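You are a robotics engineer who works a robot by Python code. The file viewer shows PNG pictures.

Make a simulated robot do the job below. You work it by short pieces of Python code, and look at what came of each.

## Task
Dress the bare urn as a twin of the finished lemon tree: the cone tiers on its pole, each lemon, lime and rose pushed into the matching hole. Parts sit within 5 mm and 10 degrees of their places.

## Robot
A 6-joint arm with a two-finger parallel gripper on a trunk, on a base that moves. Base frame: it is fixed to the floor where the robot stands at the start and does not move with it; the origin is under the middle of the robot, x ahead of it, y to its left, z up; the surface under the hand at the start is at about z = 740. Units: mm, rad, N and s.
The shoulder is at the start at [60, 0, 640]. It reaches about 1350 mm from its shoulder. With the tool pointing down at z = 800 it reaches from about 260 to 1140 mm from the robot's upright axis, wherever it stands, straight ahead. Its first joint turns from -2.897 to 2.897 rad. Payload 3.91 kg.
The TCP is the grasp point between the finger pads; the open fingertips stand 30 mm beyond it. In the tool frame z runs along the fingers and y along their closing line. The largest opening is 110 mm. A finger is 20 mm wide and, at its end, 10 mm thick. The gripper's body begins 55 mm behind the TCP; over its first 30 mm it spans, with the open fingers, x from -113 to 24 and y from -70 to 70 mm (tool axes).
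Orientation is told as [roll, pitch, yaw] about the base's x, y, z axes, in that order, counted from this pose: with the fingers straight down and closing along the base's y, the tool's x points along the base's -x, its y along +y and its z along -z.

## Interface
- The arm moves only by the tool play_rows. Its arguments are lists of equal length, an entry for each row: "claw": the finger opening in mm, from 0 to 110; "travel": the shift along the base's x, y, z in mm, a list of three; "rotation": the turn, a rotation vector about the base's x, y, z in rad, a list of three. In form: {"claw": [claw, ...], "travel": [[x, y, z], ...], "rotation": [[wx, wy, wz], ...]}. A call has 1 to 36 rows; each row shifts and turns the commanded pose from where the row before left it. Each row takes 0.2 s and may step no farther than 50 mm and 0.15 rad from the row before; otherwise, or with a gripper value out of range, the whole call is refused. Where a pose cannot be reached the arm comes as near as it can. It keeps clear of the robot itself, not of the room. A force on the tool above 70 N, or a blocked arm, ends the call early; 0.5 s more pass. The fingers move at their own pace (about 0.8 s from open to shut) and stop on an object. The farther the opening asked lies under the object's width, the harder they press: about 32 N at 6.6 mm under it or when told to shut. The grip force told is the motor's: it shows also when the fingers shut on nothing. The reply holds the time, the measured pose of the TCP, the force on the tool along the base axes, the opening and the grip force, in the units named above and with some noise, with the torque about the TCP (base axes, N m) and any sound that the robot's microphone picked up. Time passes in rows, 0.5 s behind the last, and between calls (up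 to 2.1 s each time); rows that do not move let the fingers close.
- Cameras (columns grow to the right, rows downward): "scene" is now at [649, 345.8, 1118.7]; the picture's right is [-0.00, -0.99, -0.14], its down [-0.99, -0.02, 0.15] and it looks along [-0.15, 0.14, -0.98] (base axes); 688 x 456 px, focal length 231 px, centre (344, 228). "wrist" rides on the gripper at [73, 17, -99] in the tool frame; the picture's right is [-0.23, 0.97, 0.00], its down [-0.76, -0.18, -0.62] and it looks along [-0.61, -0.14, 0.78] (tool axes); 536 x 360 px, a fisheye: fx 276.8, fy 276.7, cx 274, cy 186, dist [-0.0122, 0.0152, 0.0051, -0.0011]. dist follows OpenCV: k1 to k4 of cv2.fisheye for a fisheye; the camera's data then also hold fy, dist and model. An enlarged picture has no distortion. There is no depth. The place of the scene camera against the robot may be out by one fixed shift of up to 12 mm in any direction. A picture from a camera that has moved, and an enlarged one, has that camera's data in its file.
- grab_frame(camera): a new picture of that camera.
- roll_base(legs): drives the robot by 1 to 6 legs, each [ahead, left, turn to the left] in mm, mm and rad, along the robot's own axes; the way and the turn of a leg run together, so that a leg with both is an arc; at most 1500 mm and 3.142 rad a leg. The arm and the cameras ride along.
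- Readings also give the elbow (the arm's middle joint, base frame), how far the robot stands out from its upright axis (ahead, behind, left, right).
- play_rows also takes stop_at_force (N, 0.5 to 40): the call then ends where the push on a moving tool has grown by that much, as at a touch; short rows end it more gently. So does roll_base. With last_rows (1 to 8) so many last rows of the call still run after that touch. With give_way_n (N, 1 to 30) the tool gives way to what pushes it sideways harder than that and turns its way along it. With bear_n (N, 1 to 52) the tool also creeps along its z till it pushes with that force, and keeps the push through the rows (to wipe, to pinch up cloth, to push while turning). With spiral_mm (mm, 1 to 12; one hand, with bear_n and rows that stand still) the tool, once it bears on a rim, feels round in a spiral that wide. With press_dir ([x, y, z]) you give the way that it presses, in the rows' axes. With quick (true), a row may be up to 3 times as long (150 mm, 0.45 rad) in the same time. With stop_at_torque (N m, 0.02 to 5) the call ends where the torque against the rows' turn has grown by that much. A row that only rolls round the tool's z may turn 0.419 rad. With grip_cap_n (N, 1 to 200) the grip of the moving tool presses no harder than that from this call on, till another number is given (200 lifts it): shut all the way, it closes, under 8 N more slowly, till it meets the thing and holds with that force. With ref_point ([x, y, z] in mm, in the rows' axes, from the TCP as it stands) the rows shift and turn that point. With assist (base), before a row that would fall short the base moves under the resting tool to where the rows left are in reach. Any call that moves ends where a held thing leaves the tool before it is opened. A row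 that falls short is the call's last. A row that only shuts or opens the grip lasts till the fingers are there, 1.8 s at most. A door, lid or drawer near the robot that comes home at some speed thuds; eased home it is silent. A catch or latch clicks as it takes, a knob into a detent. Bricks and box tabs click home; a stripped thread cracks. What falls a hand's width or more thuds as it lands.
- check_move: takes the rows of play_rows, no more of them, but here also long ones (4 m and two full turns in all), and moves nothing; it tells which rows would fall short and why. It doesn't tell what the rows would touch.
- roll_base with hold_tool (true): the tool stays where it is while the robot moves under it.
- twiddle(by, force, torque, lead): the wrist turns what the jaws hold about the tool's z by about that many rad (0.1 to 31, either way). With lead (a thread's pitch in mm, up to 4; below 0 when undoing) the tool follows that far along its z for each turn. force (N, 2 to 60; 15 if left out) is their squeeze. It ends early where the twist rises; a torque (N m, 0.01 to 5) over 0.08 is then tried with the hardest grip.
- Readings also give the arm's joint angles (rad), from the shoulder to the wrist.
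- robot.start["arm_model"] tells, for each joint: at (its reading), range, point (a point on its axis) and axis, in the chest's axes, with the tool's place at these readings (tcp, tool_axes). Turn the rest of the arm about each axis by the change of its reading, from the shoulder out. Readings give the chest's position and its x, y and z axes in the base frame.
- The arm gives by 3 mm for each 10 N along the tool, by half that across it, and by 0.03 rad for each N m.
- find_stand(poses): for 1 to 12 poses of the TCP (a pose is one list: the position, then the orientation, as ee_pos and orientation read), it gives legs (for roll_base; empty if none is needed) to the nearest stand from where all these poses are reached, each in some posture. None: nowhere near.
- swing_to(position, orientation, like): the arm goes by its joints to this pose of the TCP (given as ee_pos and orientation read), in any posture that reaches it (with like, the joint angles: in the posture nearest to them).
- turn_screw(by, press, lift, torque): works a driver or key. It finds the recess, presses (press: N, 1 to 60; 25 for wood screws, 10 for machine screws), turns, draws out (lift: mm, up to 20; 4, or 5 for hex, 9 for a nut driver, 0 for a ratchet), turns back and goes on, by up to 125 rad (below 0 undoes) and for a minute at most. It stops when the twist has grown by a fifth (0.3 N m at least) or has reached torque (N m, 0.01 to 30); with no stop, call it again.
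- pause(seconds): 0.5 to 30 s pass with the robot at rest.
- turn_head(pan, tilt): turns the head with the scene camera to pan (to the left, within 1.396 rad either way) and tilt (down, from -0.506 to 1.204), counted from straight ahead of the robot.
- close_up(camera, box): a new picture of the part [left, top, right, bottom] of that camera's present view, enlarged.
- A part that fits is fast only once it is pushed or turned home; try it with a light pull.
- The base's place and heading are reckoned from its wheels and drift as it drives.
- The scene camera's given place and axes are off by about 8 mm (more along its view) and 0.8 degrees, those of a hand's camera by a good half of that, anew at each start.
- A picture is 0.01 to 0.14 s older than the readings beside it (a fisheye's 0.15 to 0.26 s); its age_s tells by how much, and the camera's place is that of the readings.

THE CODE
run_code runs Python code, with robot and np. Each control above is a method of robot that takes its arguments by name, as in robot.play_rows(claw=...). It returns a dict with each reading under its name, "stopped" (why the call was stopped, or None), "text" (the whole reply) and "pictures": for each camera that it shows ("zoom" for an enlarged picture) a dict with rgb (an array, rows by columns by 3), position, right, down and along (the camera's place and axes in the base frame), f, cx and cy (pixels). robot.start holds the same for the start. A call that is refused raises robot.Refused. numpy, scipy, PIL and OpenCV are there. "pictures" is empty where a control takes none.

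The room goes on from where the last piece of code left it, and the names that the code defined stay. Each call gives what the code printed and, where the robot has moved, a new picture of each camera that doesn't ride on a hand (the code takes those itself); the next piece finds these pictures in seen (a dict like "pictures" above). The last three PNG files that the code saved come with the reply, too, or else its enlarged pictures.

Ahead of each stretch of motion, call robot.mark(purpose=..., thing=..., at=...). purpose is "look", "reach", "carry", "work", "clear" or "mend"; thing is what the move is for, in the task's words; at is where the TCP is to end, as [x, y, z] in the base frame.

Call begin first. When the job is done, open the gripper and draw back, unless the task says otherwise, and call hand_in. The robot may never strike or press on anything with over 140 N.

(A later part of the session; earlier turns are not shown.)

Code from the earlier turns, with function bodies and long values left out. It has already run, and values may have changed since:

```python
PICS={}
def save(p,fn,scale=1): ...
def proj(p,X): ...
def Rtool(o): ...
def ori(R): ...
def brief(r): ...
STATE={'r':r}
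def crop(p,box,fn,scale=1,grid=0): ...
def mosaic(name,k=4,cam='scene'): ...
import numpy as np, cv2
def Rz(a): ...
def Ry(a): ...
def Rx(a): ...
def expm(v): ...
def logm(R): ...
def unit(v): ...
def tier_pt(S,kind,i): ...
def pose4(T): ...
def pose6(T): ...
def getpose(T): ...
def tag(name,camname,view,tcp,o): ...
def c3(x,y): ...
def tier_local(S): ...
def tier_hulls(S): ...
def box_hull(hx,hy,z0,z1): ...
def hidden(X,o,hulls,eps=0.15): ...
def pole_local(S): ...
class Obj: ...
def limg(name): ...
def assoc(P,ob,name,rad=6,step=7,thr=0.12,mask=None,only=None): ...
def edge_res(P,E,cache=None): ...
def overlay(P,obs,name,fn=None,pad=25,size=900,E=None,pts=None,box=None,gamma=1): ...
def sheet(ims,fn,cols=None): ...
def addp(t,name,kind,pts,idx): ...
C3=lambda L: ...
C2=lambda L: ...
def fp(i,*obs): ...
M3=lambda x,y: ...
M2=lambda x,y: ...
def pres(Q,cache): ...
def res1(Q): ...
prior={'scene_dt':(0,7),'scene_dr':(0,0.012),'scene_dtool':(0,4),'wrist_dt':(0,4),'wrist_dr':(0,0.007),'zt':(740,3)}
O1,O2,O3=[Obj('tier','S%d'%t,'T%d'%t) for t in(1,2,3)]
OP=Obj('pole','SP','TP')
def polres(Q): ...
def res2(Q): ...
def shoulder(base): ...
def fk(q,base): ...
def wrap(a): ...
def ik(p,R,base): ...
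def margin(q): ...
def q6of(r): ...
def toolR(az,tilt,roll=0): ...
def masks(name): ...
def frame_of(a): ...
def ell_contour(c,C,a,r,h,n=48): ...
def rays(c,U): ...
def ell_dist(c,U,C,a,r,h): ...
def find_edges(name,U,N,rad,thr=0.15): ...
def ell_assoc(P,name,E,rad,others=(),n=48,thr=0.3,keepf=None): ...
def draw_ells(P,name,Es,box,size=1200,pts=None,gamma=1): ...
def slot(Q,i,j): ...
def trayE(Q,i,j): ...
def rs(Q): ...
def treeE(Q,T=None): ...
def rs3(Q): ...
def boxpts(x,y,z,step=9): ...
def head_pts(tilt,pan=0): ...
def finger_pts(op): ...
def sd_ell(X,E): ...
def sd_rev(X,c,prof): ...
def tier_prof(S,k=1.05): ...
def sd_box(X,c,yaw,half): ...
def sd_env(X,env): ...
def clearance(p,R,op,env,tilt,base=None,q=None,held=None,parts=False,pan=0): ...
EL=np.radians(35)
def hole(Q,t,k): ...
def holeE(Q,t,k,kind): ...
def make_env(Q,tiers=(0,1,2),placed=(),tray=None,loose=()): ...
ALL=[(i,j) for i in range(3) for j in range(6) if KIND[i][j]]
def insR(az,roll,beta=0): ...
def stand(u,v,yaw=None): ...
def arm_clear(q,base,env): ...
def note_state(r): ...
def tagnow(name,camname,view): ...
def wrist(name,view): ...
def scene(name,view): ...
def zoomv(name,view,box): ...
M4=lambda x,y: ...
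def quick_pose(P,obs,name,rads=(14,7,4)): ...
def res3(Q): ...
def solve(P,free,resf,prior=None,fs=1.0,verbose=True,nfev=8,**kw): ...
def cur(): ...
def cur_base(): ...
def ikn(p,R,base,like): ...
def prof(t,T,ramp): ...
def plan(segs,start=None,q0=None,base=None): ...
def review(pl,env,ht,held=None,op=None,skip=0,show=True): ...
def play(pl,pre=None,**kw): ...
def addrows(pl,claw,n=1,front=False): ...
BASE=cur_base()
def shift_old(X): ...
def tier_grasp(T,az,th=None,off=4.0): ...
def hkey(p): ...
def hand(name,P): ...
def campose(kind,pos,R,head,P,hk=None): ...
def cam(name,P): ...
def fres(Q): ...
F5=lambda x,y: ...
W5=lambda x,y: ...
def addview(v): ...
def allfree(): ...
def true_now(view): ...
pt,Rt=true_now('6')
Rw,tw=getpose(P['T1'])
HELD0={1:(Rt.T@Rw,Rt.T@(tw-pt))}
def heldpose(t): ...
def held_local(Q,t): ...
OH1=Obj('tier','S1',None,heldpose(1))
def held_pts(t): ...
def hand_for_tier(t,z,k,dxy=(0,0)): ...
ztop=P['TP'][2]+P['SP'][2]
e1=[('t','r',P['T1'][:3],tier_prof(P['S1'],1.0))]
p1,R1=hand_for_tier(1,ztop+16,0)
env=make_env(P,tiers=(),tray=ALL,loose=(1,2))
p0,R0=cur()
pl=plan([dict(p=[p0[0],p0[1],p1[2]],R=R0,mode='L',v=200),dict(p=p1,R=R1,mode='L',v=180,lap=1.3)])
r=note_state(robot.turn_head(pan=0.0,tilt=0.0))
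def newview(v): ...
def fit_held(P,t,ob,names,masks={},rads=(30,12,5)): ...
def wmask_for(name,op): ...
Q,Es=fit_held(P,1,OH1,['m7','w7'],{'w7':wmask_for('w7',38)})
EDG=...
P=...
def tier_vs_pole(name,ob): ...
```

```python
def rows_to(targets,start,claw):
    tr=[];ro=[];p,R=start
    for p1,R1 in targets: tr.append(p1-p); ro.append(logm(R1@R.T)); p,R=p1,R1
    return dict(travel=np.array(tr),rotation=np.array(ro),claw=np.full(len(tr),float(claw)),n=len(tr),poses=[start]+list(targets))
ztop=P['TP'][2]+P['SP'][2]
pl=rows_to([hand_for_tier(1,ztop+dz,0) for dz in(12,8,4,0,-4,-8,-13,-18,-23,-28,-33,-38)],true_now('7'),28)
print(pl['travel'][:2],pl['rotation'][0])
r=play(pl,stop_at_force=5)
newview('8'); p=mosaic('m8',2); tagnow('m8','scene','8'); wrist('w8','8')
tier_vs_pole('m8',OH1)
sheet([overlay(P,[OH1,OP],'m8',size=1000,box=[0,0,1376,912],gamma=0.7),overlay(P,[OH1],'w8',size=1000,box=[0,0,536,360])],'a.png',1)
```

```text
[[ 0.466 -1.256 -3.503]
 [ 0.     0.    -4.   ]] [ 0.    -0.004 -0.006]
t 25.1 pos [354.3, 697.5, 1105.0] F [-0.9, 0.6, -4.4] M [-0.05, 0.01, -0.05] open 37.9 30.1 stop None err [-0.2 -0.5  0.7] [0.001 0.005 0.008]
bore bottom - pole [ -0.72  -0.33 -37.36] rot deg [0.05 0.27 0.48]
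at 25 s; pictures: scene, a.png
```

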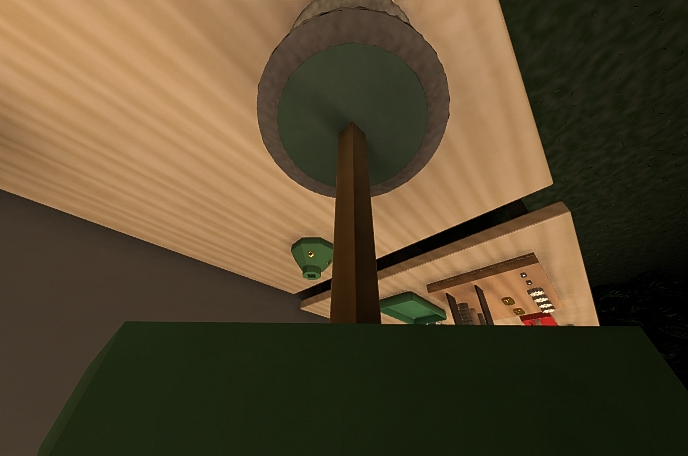

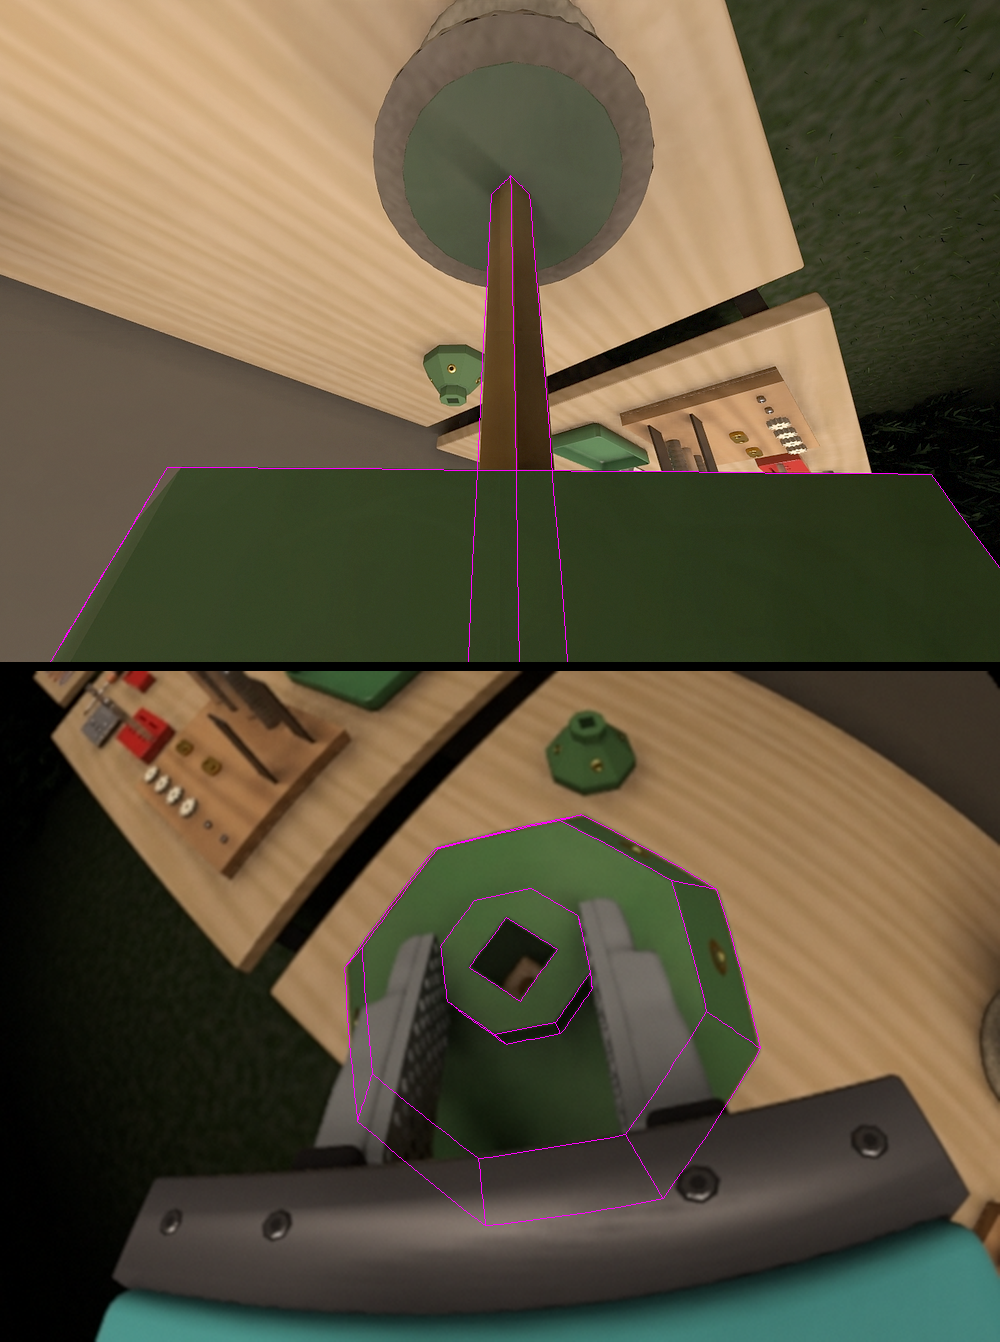

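```python
p0,R0=cur(); zb=P['TP'][2]+P['SP'][1]; drop=(ztop-37.4)-zb+3; print(drop)
n=18; pl=rows_to([(p0+np.array([0.4,0.2,0])*min(1,(i+1)/3)-[0,0,drop*(i+1)/n],R0) for i in range(n)],(p0,R0),28)
r=play(pl,stop_at_force=6)
newview('9'); p=mosaic('m9',2); tagnow('m9','scene','9'); wrist('w9','9')
tier_vs_pole('m9',OH1); print(P['SP'][2]-P['SP'][1])
sheet([overlay(P,[OH1],'m9',size=1000,box=[0,0,1376,912],gamma=0.7),overlay(P,[OH1,OP],'w9',size=1000,box=[0,0,536,360])],'a.png',1)
```

```text
176.516790149386
t 33.0 pos [353.1, 696.5, 930.9] F [1.0, 0.1, -2.9] M [0.02, -0.04, -0.02] open 37.9 29.6 stop stopped in row 18: the force on the tool changed by as much as was asked; the commanded pose now lies on the row's line, as far along as the tool got err [-1.6 -1.2  2.4] [ 0.003 -0.004 -0.003]
   > stopped in row 18: the force on the tool changed by as much as was asked; the commanded pose now lies on the row's line, as far along as the tool got
bore bottom - pole [  -1.52   -1.1  -211.37] rot deg [0.23 0.02 0.29]
210.91679014938603
at 33 s; pictures: scene, a.png
```

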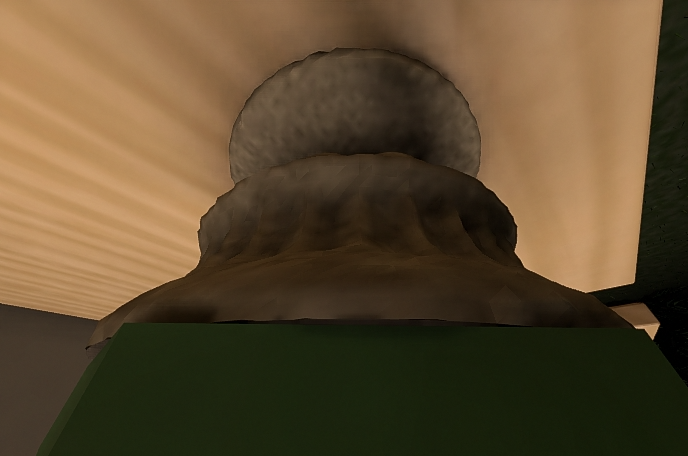

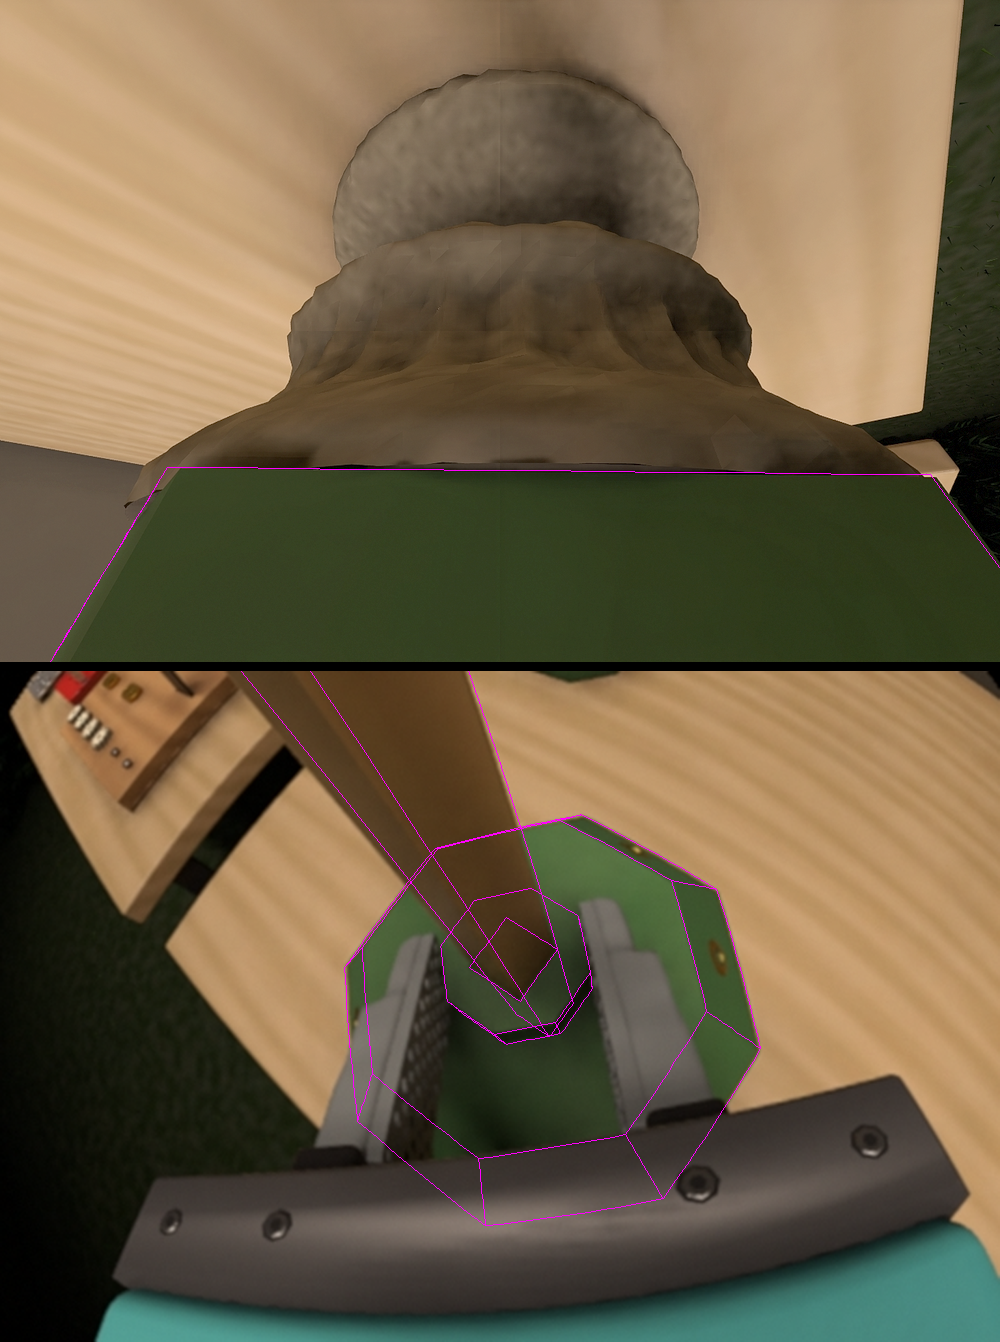

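```python
HT=0.3
p0,R0=cur()
az2=P['T2'][3]+np.pi/4; pg2,Rg2=tier_grasp(P['T2'],az2); pre2=pg2-Rg2[:,2]*35+[0,0,30]
env=make_env(P,tiers=(0,),tray=ALL,loose=(1,2))
print(pg2,clearance(pg2,Rg2,64,env,HT,BASE,ik(pg2,Rg2,BASE)[0],parts=True))
back=p0-R0[:,2]*60
for wp,lap in (([600,170,950],1.0),([560,150,950],1.1)):
    pl=plan([dict(p=back,R=R0,mode='L',v=120),dict(p=wp,R=Rg2,mode='C',lap=0.5),dict(p=pre2,R=Rg2,mode='C',v=170,lap=lap)])
    pl['claw'][:]=64; review(pl,env,HT,skip=3)
print(np.array([p for p,R in pl['poses']]))
```

```text
[850.361 156.252 820.877] {'finger': (1.9, 'loose1'), 'body': (62.5, 'loose1'), 'wcam': (107.6, 'model'), 'head': (18.1, 'table'), 'upper': (176.2, 'table'), 'fore': (103.1, 'tray(0, 2)')}
rows 31 margin 0.22 q6min 0.52 dq 0.10 {'finger': (16.9, 'tier0', 3), 'body': (56.1, 'pole', 3), 'wcam': (36.0, 'pole', 3), 'head': (16.7, 'tray(0, 2)', 24), 'upper': (186.9, 'table', 31), 'fore': (128.2, 'tray(0, 4)', 28)}
rows 32 margin 0.22 q6min 0.52 dq 0.10 {'finger': (16.7, 'tier0', 3), 'body': (55.7, 'pole', 3), 'wcam': (35.6, 'pole', 3), 'head': (8.9, 'tray(0, 2)', 24), 'upper': (186.9, 'table', 32), 'fore': (125.9, 'tray(0, 4)', 28)}
[[353.1   696.5   930.9  ]
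 [352.586 695.685 931.664]
 [349.493 690.781 936.266]
 [343.318 680.993 945.449]
 [336.213 669.095 956.254]
 [333.297 654.711 964.239]
 [338.464 634.775 967.067]
 [350.274 608.144 966.451]
 [364.09  577.964 965.368]
 [377.958 547.669 964.28 ]
 [391.827 517.373 963.192]
 [405.695 487.078 962.104]
 [419.564 456.782 961.016]
 [433.432 426.487 959.928]
 [447.3   396.191 958.84 ]
 [461.169 365.896 957.752]
 [475.037 335.6   956.665]
 [488.93  305.304 955.57 ]
 [505.159 274.889 953.81 ]
 [528.837 244.1   949.928]
 [561.273 212.87  943.553]
 [598.288 182.459 935.772]
 [632.576 159.195 928.09 ]
 [661.774 147.051 920.807]
 [686.987 143.611 913.837]
 [711.186 142.387 906.947]
 [735.382 141.169 900.056]
 [759.578 139.951 893.166]
 [783.774 138.732 886.275]
 [806.613 137.582 879.771]
 [822.962 136.759 875.116]
 [830.389 136.385 873.001]
 [831.567 136.326 872.665]]
at 33 s; pictures: none, as the robot has not moved
```

```python
robot.mark(purpose='clear',thing='bottom cone tier',at=back.round(1).tolist())
r=note_state(robot.turn_head(pan=0.0,tilt=HT))
p0,R0=cur()
pl=plan([dict(p=back,R=R0,mode='L',v=120),dict(p=[650,130,1010],R=Rg2,mode='C',lap=0.5),dict(p=pre2,R=Rg2,mode='C',v=190,lap=1.0)])
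pl['claw'][:]=64; out,mg,s6,dq=review(pl,env,HT,skip=3)
assert min(v[0] for v in out.values())>12 and pl['n']<=35
robot.mark(purpose='reach',thing='middle cone tier',at=pg2.round(1).tolist())
r=play(addrows(pl,64,1,front=True))
newview('10'); p=mosaic('m10',3); tagnow('m10','scene','10'); wrist('w10','10')
sheet([overlay(P,[O2],'m10',size=1000,box=[0,0,2064,1368],gamma=0.7),overlay(P,[O2],'w10',size=1000,box=[0,0,536,360])],'a.png',1)
```

```text
rows 30 margin 0.22 q6min 0.53 dq 0.10 {'finger': (18.2, 'tier0', 3), 'body': (57.5, 'pole', 3), 'wcam': (37.5, 'pole', 3), 'head': (36.0, 'tier0', 3), 'upper': (186.9, 'table', 30), 'fore': (129.1, 'tray(0, 4)', 30)}
t 41.6 pos [833.1, 136.5, 874.0] F [-0.7, 0.4, 0.1] M [-0.01, 0.0, -0.02] open 63.8 0.1 stop None err [1.5 0.2 1.3] [ 0.004 -0.002 -0.002]
at 42 s; pictures: scene, a.png
```

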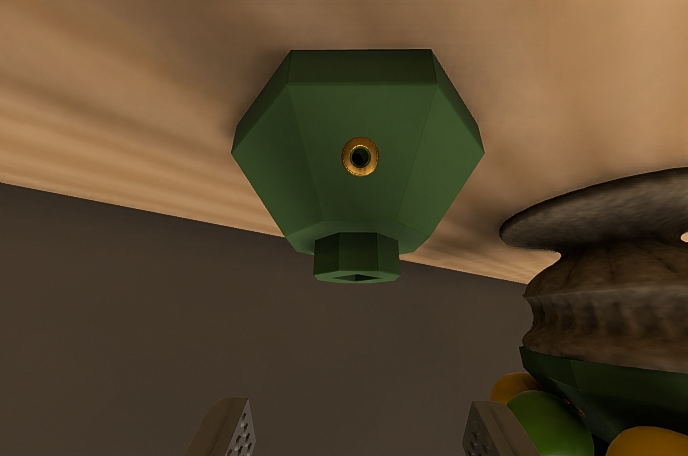

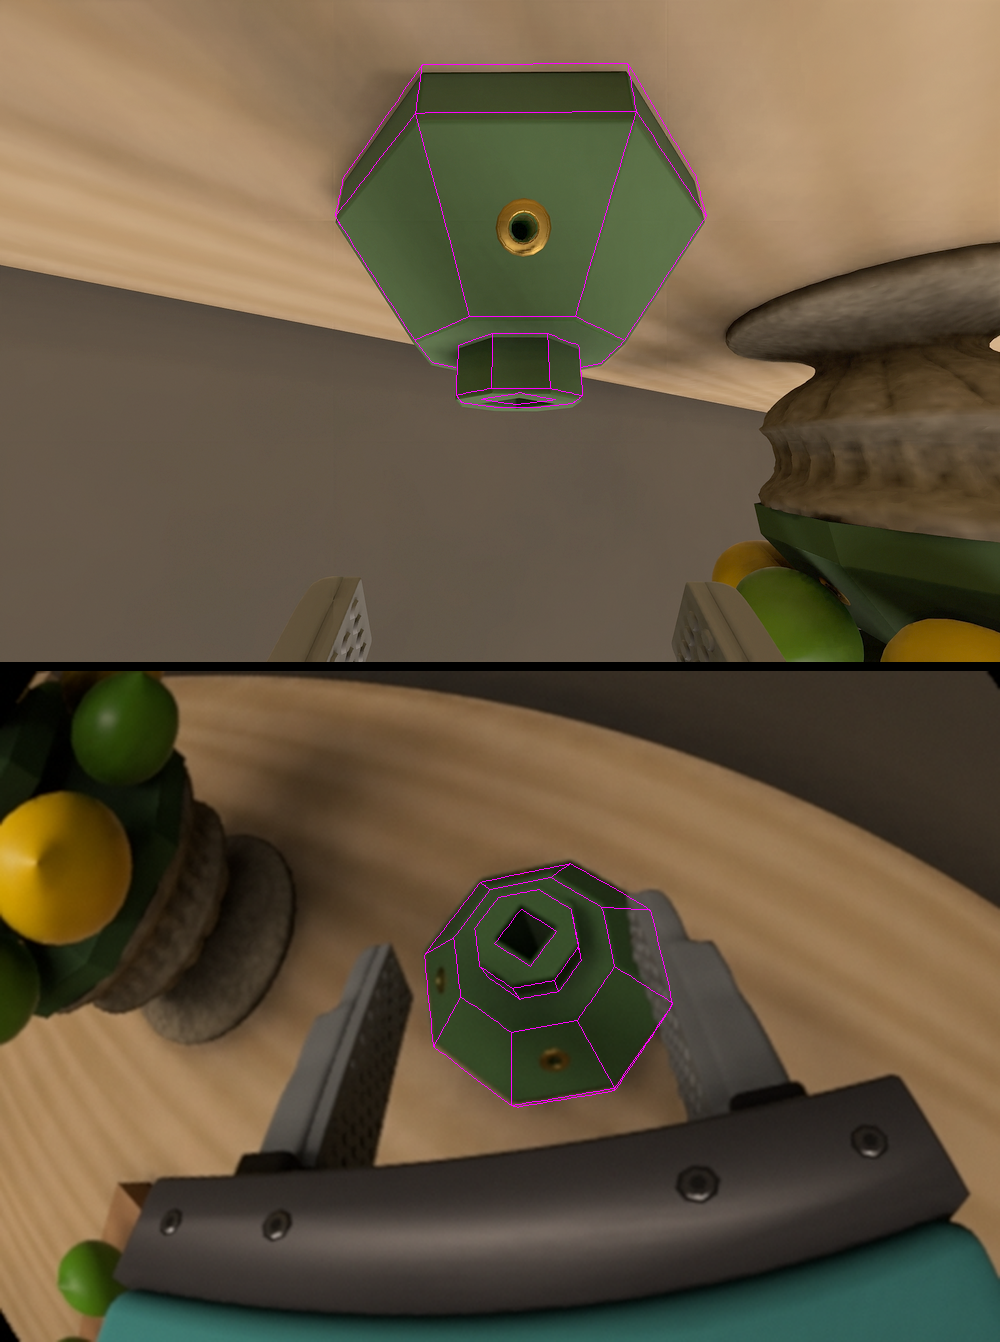

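```python
Q=quick_pose(P,[O2],'m10',(18,8,4))
EDG+=[assoc(Q,O2,'m10',rad=4,step=20,thr=0.08),assoc(Q,O2,'w10',rad=2.5,mask=wmask_for('w10',64))]
def res1(Q):
    out=pres(Q,{})
    out+=[(Q['T%d'%t][2]-Q['zt'])/0.2 for t in(1,2,3)]
    out+=[(Q['S1'][4:7]-Q['S%d'%t][4:7])/0.1 for t in(2,3)]
    return out
P=solve(P,allfree()+['H1'],res3,prior,fs=1.0,verbose=('scene_dt','scene_dr','scene_dw','wrist_dt','T2','S2','S1','S3','v_10','zt','TP','TR','lemon','lime'))
print([(E[1],len(E[2]),np.median(np.abs(edge_res(P,E))).round(2)) for E in EDG[-2:]])
zoomv('z10_eye','10',[320,130,400,183])
R_,t_=getpose(P['T2']); hp=R_@tier_pt(P['S2'],'h',5)+t_; an=P['T2'][3]+5*np.pi/4; ax=np.array([np.cos(an)*np.cos(EL),np.sin(an)*np.cos(EL),np.sin(EL)])
c=cam('z10_eye',P); print('dist',np.linalg.norm(hp-c['position']),c['f'],'view angle',np.degrees(np.arccos(unit(c['position']-hp)@ax)))
overlay(P,[O2],'z10_eye','a.png',box=[150,20,550,420],size=1000,pts=[hp,hp-ax*10,hp-ax*20,hp+ax*2],gamma=0.6)
```

```text
med 0.199 n 5474 it 2
   scene_dt [1.1315, 4.7174, -7.1176] +- [0.9329, 0.5908, 0.648]
   scene_dr [-0.0111, -0.0138, -0.0052] +- [0.001, 0.0009, 0.0009]
   scene_dw [4.6078, -2.7682, -5.5793] +- [0.4794, 0.2966, 0.9661]
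   wrist_dt [0.1597, -2.7051, 7.0236] +- [0.2268, 0.3162, 0.4171]
   zt 740.8644 +- [0.5177]
   S1 [74.9206, 15.5568, 49.7558, 51.6283, 18.9622, 67.5999, 8.3262, 62.1613, 33.9779] +- [0.0823, 0.1048, 0.0576, 0.1041, 0.0316, 0.109, 0.0451, 0.1823, 0.2316]
   S2 [56.9043, 15.3108, 31.5327, 51.8066, 18.9096, 67.5814, 8.3535, 44.3475, 33.844] +- [0.0845, 0.0646, 0.0584, 0.0942, 0.0416, 0.1075, 0.0784, 0.3187, 0.809]
   S3 [48.777, 16.2604, 23.7727, 51.8478, 18.9329, 67.7807, 8.3746, 36.2499, 34.2794] +- [0.0605, 0.0836, 0.0526, 0.1, 0.0399, 0.1039, 0.0556, 0.3594, 0.2841]
   T2 [864.118, 170.5966, 740.8666, 0.0259] +- [0.6165, 0.6278, 0.5272, 0.0015]
   TP [364.7365, 713.4792, 740.8644, 0.2325] +- [0.4506, 0.461, 0.5273, 0.0042]
   TR [570.7412, 258.2173, 0.1871, 84.9387, 74.661] +- [0.519, 0.5476, 0.001, 0.1384, 0.114]
   lemon [26.2785, 33.5944, 809.9124] +- [0.0874, 0.3048, 0.716]
   lime [22.4517, 25.6569, 802.3177] +- [0.0938, 0.4229, 0.6759]
   v_10 [-0.2336, -0.111, -0.7349, -0.0009, 0.0013, 0.0014] +- [0.5838, 0.5716, 0.4287, 0.001, 0.001, 0.0012]
[('m10', 251, np.float64(0.36)), ('w10', 145, np.float64(0.34))]
dist 81.07457779102 1982.8 view angle 4.200735081328641
at 42 s; pictures: a.png
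```

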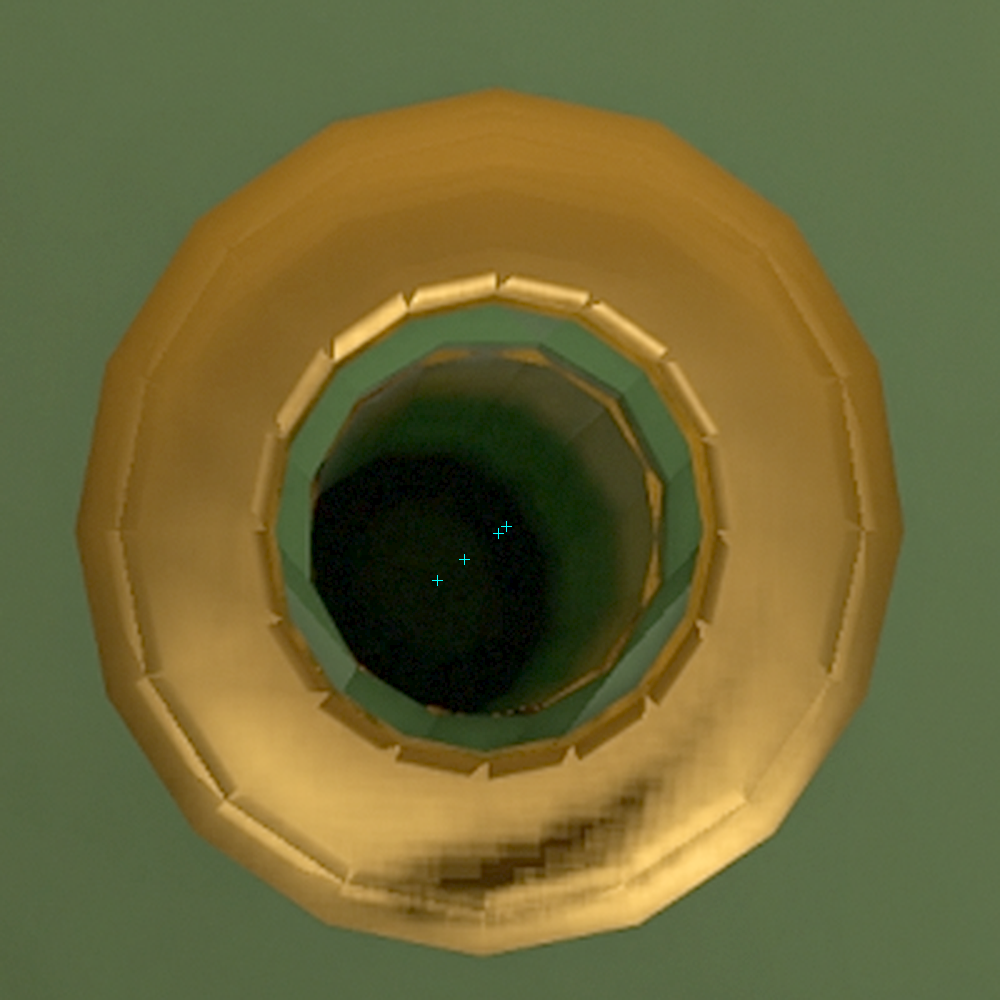

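```python
az2=P['T2'][3]+np.pi/4; pg2,Rg2=tier_grasp(P['T2'],az2)
pl=plan([dict(p=pg2,R=Rg2,mode='L',v=90)],start=true_now('10')); pl['claw'][:]=64; review(pl,env,HT)
r=play(addrows(addrows(pl,64,1),28,1))
newview('11'); p=mosaic('m11',2); tagnow('m11','scene','11'); wrist('w11','11')
pt,Rt=true_now('11'); Rw,tw=getpose(P['T2']); HELD0[2]=(Rt.T@Rw,Rt.T@(tw-pt)); P['H2']=np.zeros(6); prior['H2']=prior['H1']
OH2=Obj('tier','S2',None,heldpose(2))
sheet([overlay(P,[OH2],'m11',size=1000,box=[0,0,1376,912],gamma=0.7),overlay(P,[OH2],'w11',size=1000,box=[0,0,536,360])],'a.png',1)
p1,R1=hand_for_tier(2,ztop+14,0); print(p1,ik(p1,R1,BASE)[0])
env=make_env(P,tiers=(0,),tray=ALL,loose=(2,))
p0,R0=cur()
pl=plan([dict(p=p0+[0,0,130],R=R0,mode='L',v=180),dict(p=[560,190,1120],R=R0,mode='C',lap=0.9),dict(p=p1,R=R1,mode='C',lap=0.9)]); review(pl,env,HT,held=held_pts(2),op=38,skip=2)
print(np.array([p for p,R in pl['poses']]))
```

```text
rows 7 margin 0.88 q6min 1.06 dq 0.02 {'finger': (2.4, 'loose1', 7), 'body': (62.6, 'loose1', 7), 'wcam': (107.6, 'model', 7), 'head': (18.5, 'table', 7), 'upper': (176.3, 'table', 7), 'fore': (103.4, 'tray(0, 2)', 7)}
t 43.6 pos [850.4, 156.3, 821.2] F [0.5, -0.6, 0.9] M [-0.04, -0.01, -0.01] open 37.6 31.3 stop None err [-0.3 -0.2 -0.2] [ 0.005 -0.001  0.   ]
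   > mean force: [0.05, 0.1, 0.25]
[ 354.243  696.673 1155.857] [-0.523 -0.447  1.942  0.504  0.872  2.484]
rows 31 margin 0.52 q6min 0.87 dq 0.09 {'finger': (53.2, 'model', 7), 'body': (64.0, 'model', 4), 'wcam': (110.4, 'model', 2), 'head': (27.4, 'table', 2), 'held': (8.4, 'pole', 27), 'upper': (177.6, 'table', 2), 'fore': (109.8, 'tray(0, 2)', 2)}
[[ 850.4    156.3    821.2  ]
 [ 850.4    156.3    822.553]
 [ 850.4    156.3    831.059]
 [ 850.39   156.301  849.675]
 [ 847.979  156.581  876.8  ]
 [ 836.818  157.876  910.325]
 [ 814.92   160.417  947.841]
 [ 786.596  163.704  980.938]
 [ 757.511  167.079 1004.495]
 [ 728.426  170.455 1022.099]
 [ 699.342  173.83  1039.005]
 [ 670.251  177.218 1055.912]
 [ 640.085  183.258 1073.007]
 [ 606.086  198.764 1090.764]
 [ 569.895  225.505 1107.891]
 [ 539.761  258.042 1120.369]
 [ 520.027  290.118 1126.674]
 [ 506.615  321.459 1129.303]
 [ 493.921  352.718 1131.515]
 [ 481.227  383.976 1133.728]
 [ 468.533  415.235 1135.94 ]
 [ 455.839  446.493 1138.152]
 [ 443.145  477.752 1140.364]
 [ 430.452  509.01  1142.576]
 [ 417.758  540.269 1144.788]
 [ 405.064  571.527 1147.   ]
 [ 392.37   602.786 1149.213]
 [ 379.676  634.044 1151.425]
 [ 367.604  663.772 1153.529]
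 [ 358.87   685.278 1155.05 ]
 [ 354.878  695.109 1155.746]
 [ 354.243  696.673 1155.857]]
at 44 s; pictures: scene, a.png
```

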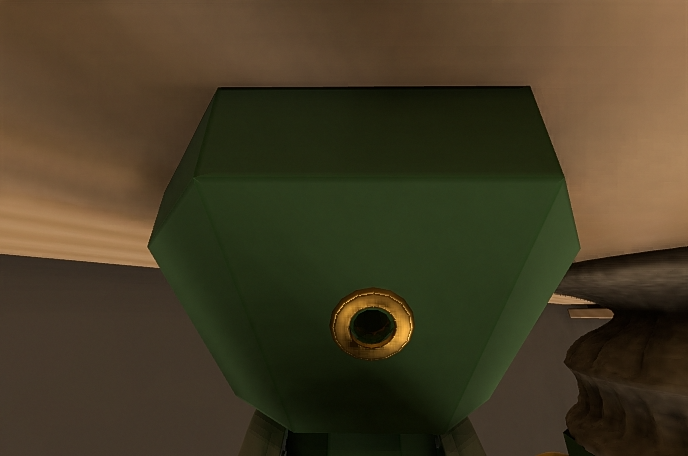

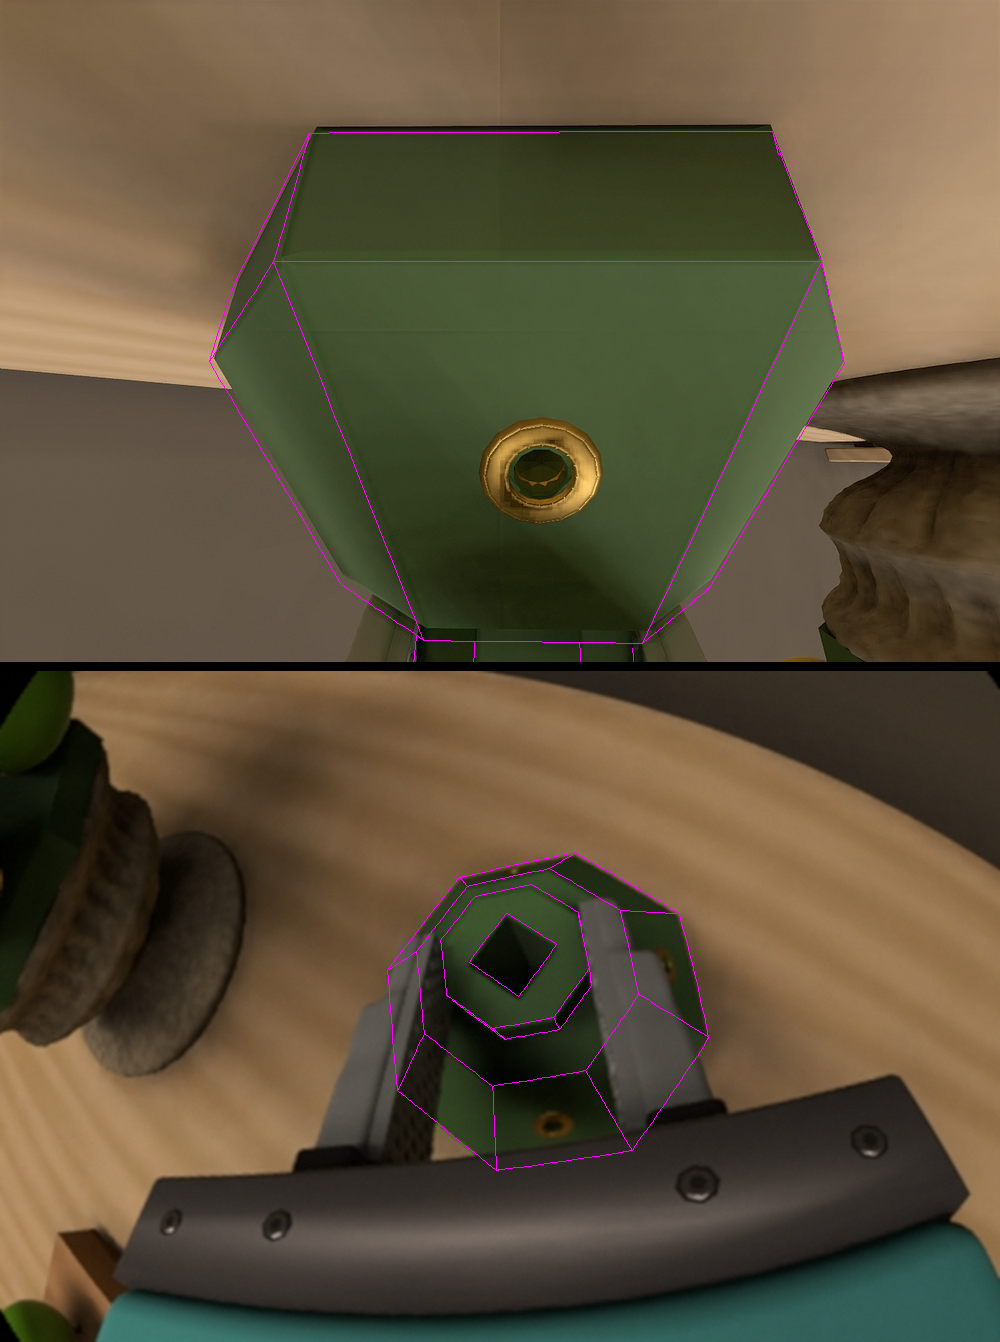

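```python
Q,Es=fit_held(P,2,OH2,['m11','w11'],{'w11':wmask_for('w11',38)},rads=(20,10,5)); P['H2']=Q['H2']; print(P['H2'])
p1,R1=hand_for_tier(2,ztop+14,0)
pl=plan([dict(p=p0+[0,0,150],R=R0,mode='L',v=190),dict(p=[560,190,1170],R=R0,mode='C',lap=0.9),dict(p=p1,R=R1,mode='C',lap=0.9)]); out,mg,s6,dq=review(pl,env,HT,held=held_pts(2),op=38,skip=2)
assert min(v[0] for v in out.values())>12 and pl['n']<=36
robot.mark(purpose='carry',thing='middle cone tier',at=[354,697,999])
r=play(pl)
newview('12'); p=mosaic('m12',3); tagnow('m12','scene','12'); wrist('w12','12')
P['B1']=np.array([*P['TP'][:2],P['TP'][2]+P['SP'][1],P['TP'][3]]); OB1=Obj('tier','S1','B1')
tier_vs_pole('m12',OH2)
sheet([overlay(P,[OH2,OP,OB1],'m12',size=1200,box=[0,0,2064,1368],gamma=0.7),overlay(P,[OH2,OB1],'w12',size=1000,box=[0,0,536,360])],'a.png',1)
```

```text
[-0.055  0.36  -0.786  0.     0.002  0.002]
rows 31 margin 0.52 q6min 0.87 dq 0.10 {'finger': (59.8, 'model', 7), 'body': (65.0, 'model', 4), 'wcam': (110.7, 'model', 2), 'head': (28.8, 'table', 2), 'held': (10.3, 'table', 2), 'upper': (177.8, 'table', 2), 'fore': (110.8, 'tray(0, 2)', 2)}
Traceback (most recent call last):
  File "code37", line 5, in <module>
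    assert min(v[0] for v in out.values())>12 and pl['n']<=36
           ^^^^^^^^^^^^^^^^^^^^^^^^^^^^^^^^^^^^^^^^^^^^^^^^^^
AssertionError
at 44 s; pictures: none, as the robot has not moved
```

```python
out,mg,s6,dq=review(pl,env,HT,held=held_pts(2),op=38,skip=3)
assert min(v[0] for v in out.values())>12 and pl['n']<=36
robot.mark(purpose='carry',thing='middle cone tier',at=[354,697,999])
r=play(pl)
newview('12'); p=mosaic('m12',3); tagnow('m12','scene','12'); wrist('w12','12')
P['B1']=np.array([*P['TP'][:2],P['TP'][2]+P['SP'][1],P['TP'][3]]); OB1=Obj('tier','S1','B1')
tier_vs_pole('m12',OH2)
sheet([overlay(P,[OH2,OP,OB1],'m12',size=1200,box=[0,0,2064,1368],gamma=0.7),overlay(P,[OH2,OB1],'w12',size=1000,box=[0,0,536,360])],'a.png',1)
```

```text
rows 31 margin 0.52 q6min 0.87 dq 0.10 {'finger': (59.8, 'model', 7), 'body': (65.0, 'model', 4), 'wcam': (115.6, 'model', 3), 'head': (49.7, 'table', 3), 'held': (13.8, 'pole', 29), 'upper': (180.3, 'table', 3), 'fore': (126.9, 'tray(0, 2)', 3)}
t 50.2 pos [354.8, 696.8, 1157.9] F [0.1, -0.4, -1.6] M [-0.03, 0.02, 0.0] open 37.6 31.5 stop None err [0.5 0.5 1.3] [-0.004 -0.002 -0.005]
bore bottom - pole [ 0.78  0.04 15.02] rot deg [-0.25 -0.13 -0.31]
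at 50 s; pictures: scene, a.png
```

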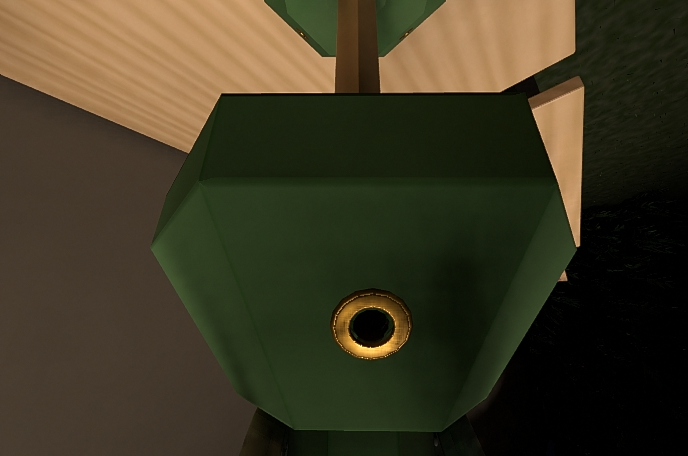

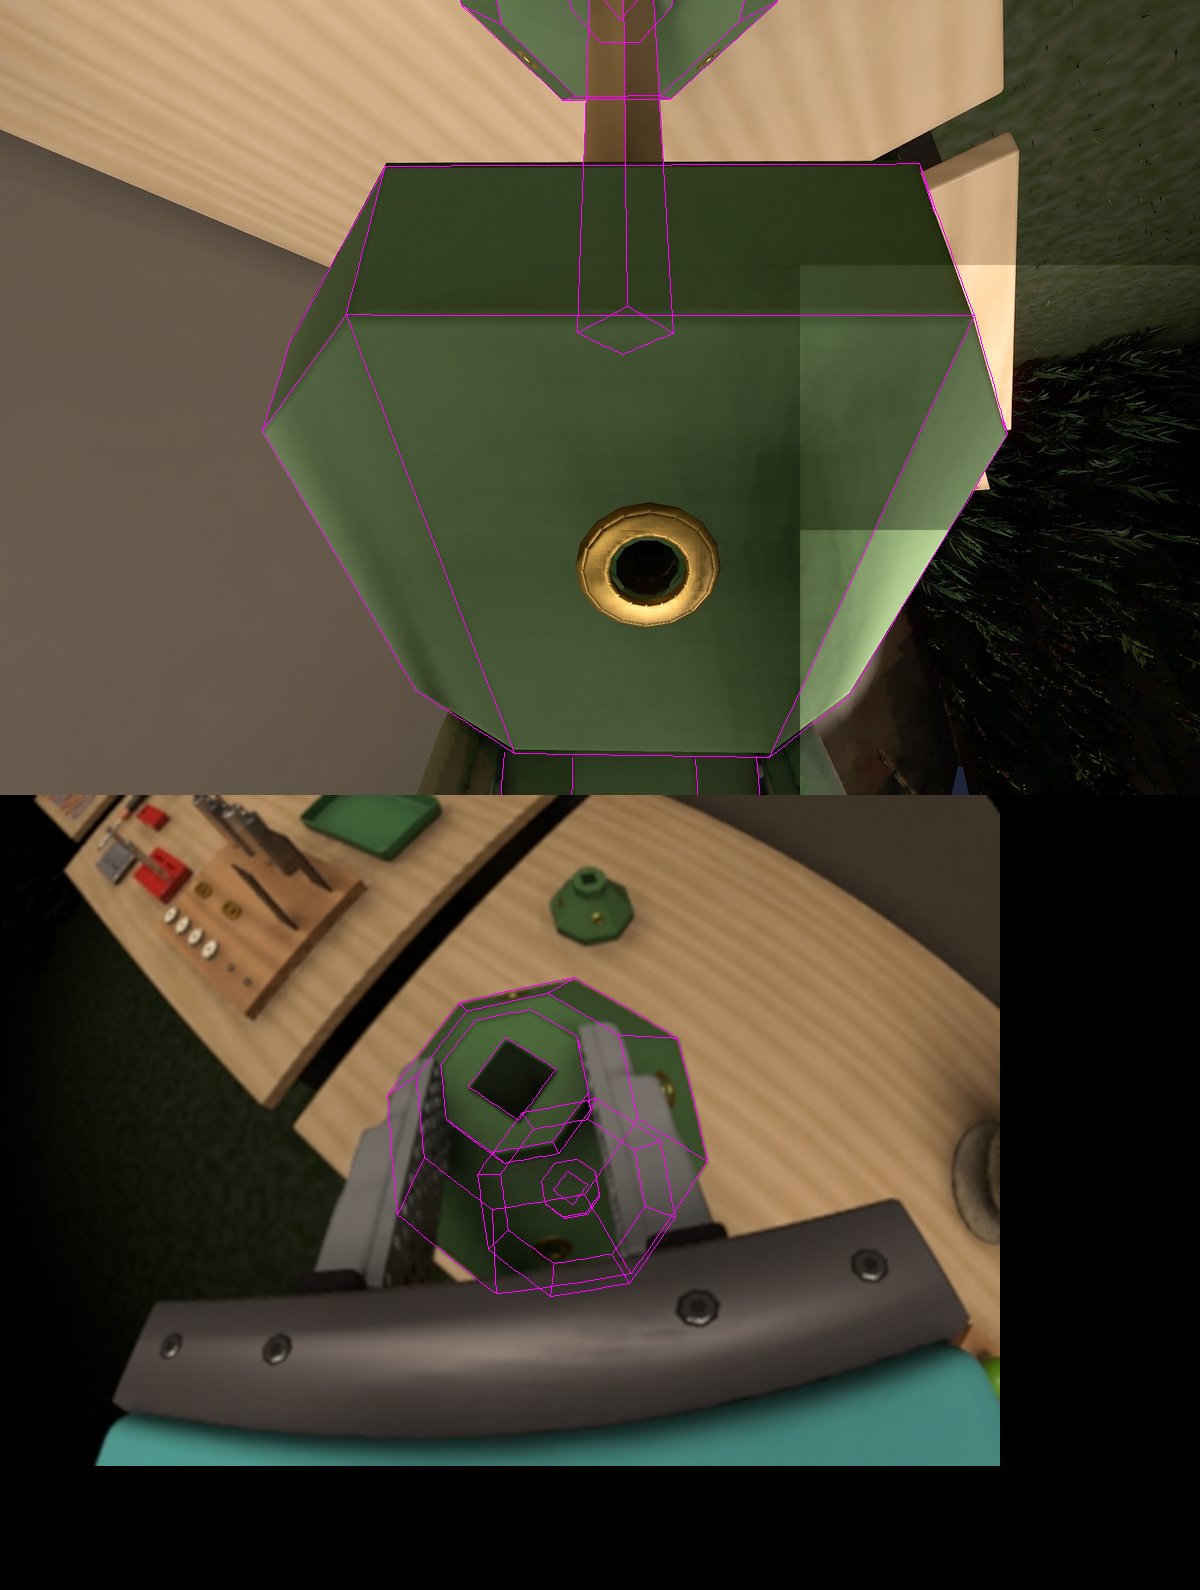

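```python
Q,Es=fit_held(P,2,OH2,['m12','w12'],{'w12':wmask_for('w12',38)},rads=(10,5)); P['H2']=Q['H2']
E12=Es+[assoc(P,OP,'m12',rad=4,step=8,mask=lambda u:u[1]<270),assoc(P,O3,'w12',rad=3)]
def resl(Es): return lambda q:[edge_res(q,E)*(0.5 if E[1][0]!='w' else 1) for E in Es]
P=solve(P,['H2','v_12'],resl(E12),prior)
print([(E[1],len(E[2]),np.median(np.abs(edge_res(P,E))).round(2)) for E in E12])
tier_vs_pole('m12',OH2)
Rh,th=OH2.Rt(P,'m12')
if np.linalg.norm(th[:2]-P['TP'][:2])<2:
    p0,R0=true_now('12'); d=np.array([*(P['TP'][:2]-th[:2]),0]); gap=th[2]-ztop
    pl=rows_to([(p0+d+[0,0,dz-gap],R0) for dz in(10,5,0,-5,-10,-16,-22,-28,-34)],(p0,R0),28)
    r=play(pl,stop_at_force=5)
    newview('13'); wrist('w13','13'); tier_vs_pole('w13',OH2); save(PICS['w13'],'a.png',2)
```

```text
med 0.561 n 386 it 1
   H2 [0.1512, 0.3949, -0.7818, -0.0013, 0.0042, 0.0011] +- [0.0358, 0.0389, 0.0311, 0.0008, 0.0008, 0.0006]
   v_12 [-0.1303, -0.1945, -0.4796, -0.001, 0.0001, 0.0002] +- [0.3121, 0.4604, 0.6332, 0.0012, 0.0012, 0.0012]
[('m12', 195, np.float64(0.89)), ('w12', 132, np.float64(1.09)), ('m12', 20, np.float64(0.31)), ('w12', 39, np.float64(0.34))]
bore bottom - pole [ 0.76 -0.27 14.53] rot deg [-0.42 -0.05 -0.35]
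t 51.8 pos [353.3, 697.8, 1142.6] F [0.0, 0.0, -1.0] M [-0.01, 0.03, 0.04] open 37.6 31.7 stop stopped in row 5: the force on the tool changed by as much as was asked; the commanded pose now lies on the row's line, as far along as the tool got err [-0.6  0.9 33.9] [ 0.001 -0.    -0.   ]
   > stopped in row 5: the force on the tool changed by as much as was asked; the commanded pose now lies on the row's line, as far along as the tool got
bore bottom - pole [-0.6   1.   -0.27] rot deg [-0.36 -0.06 -0.36]
at 52 s; pictures: scene, a.png
```

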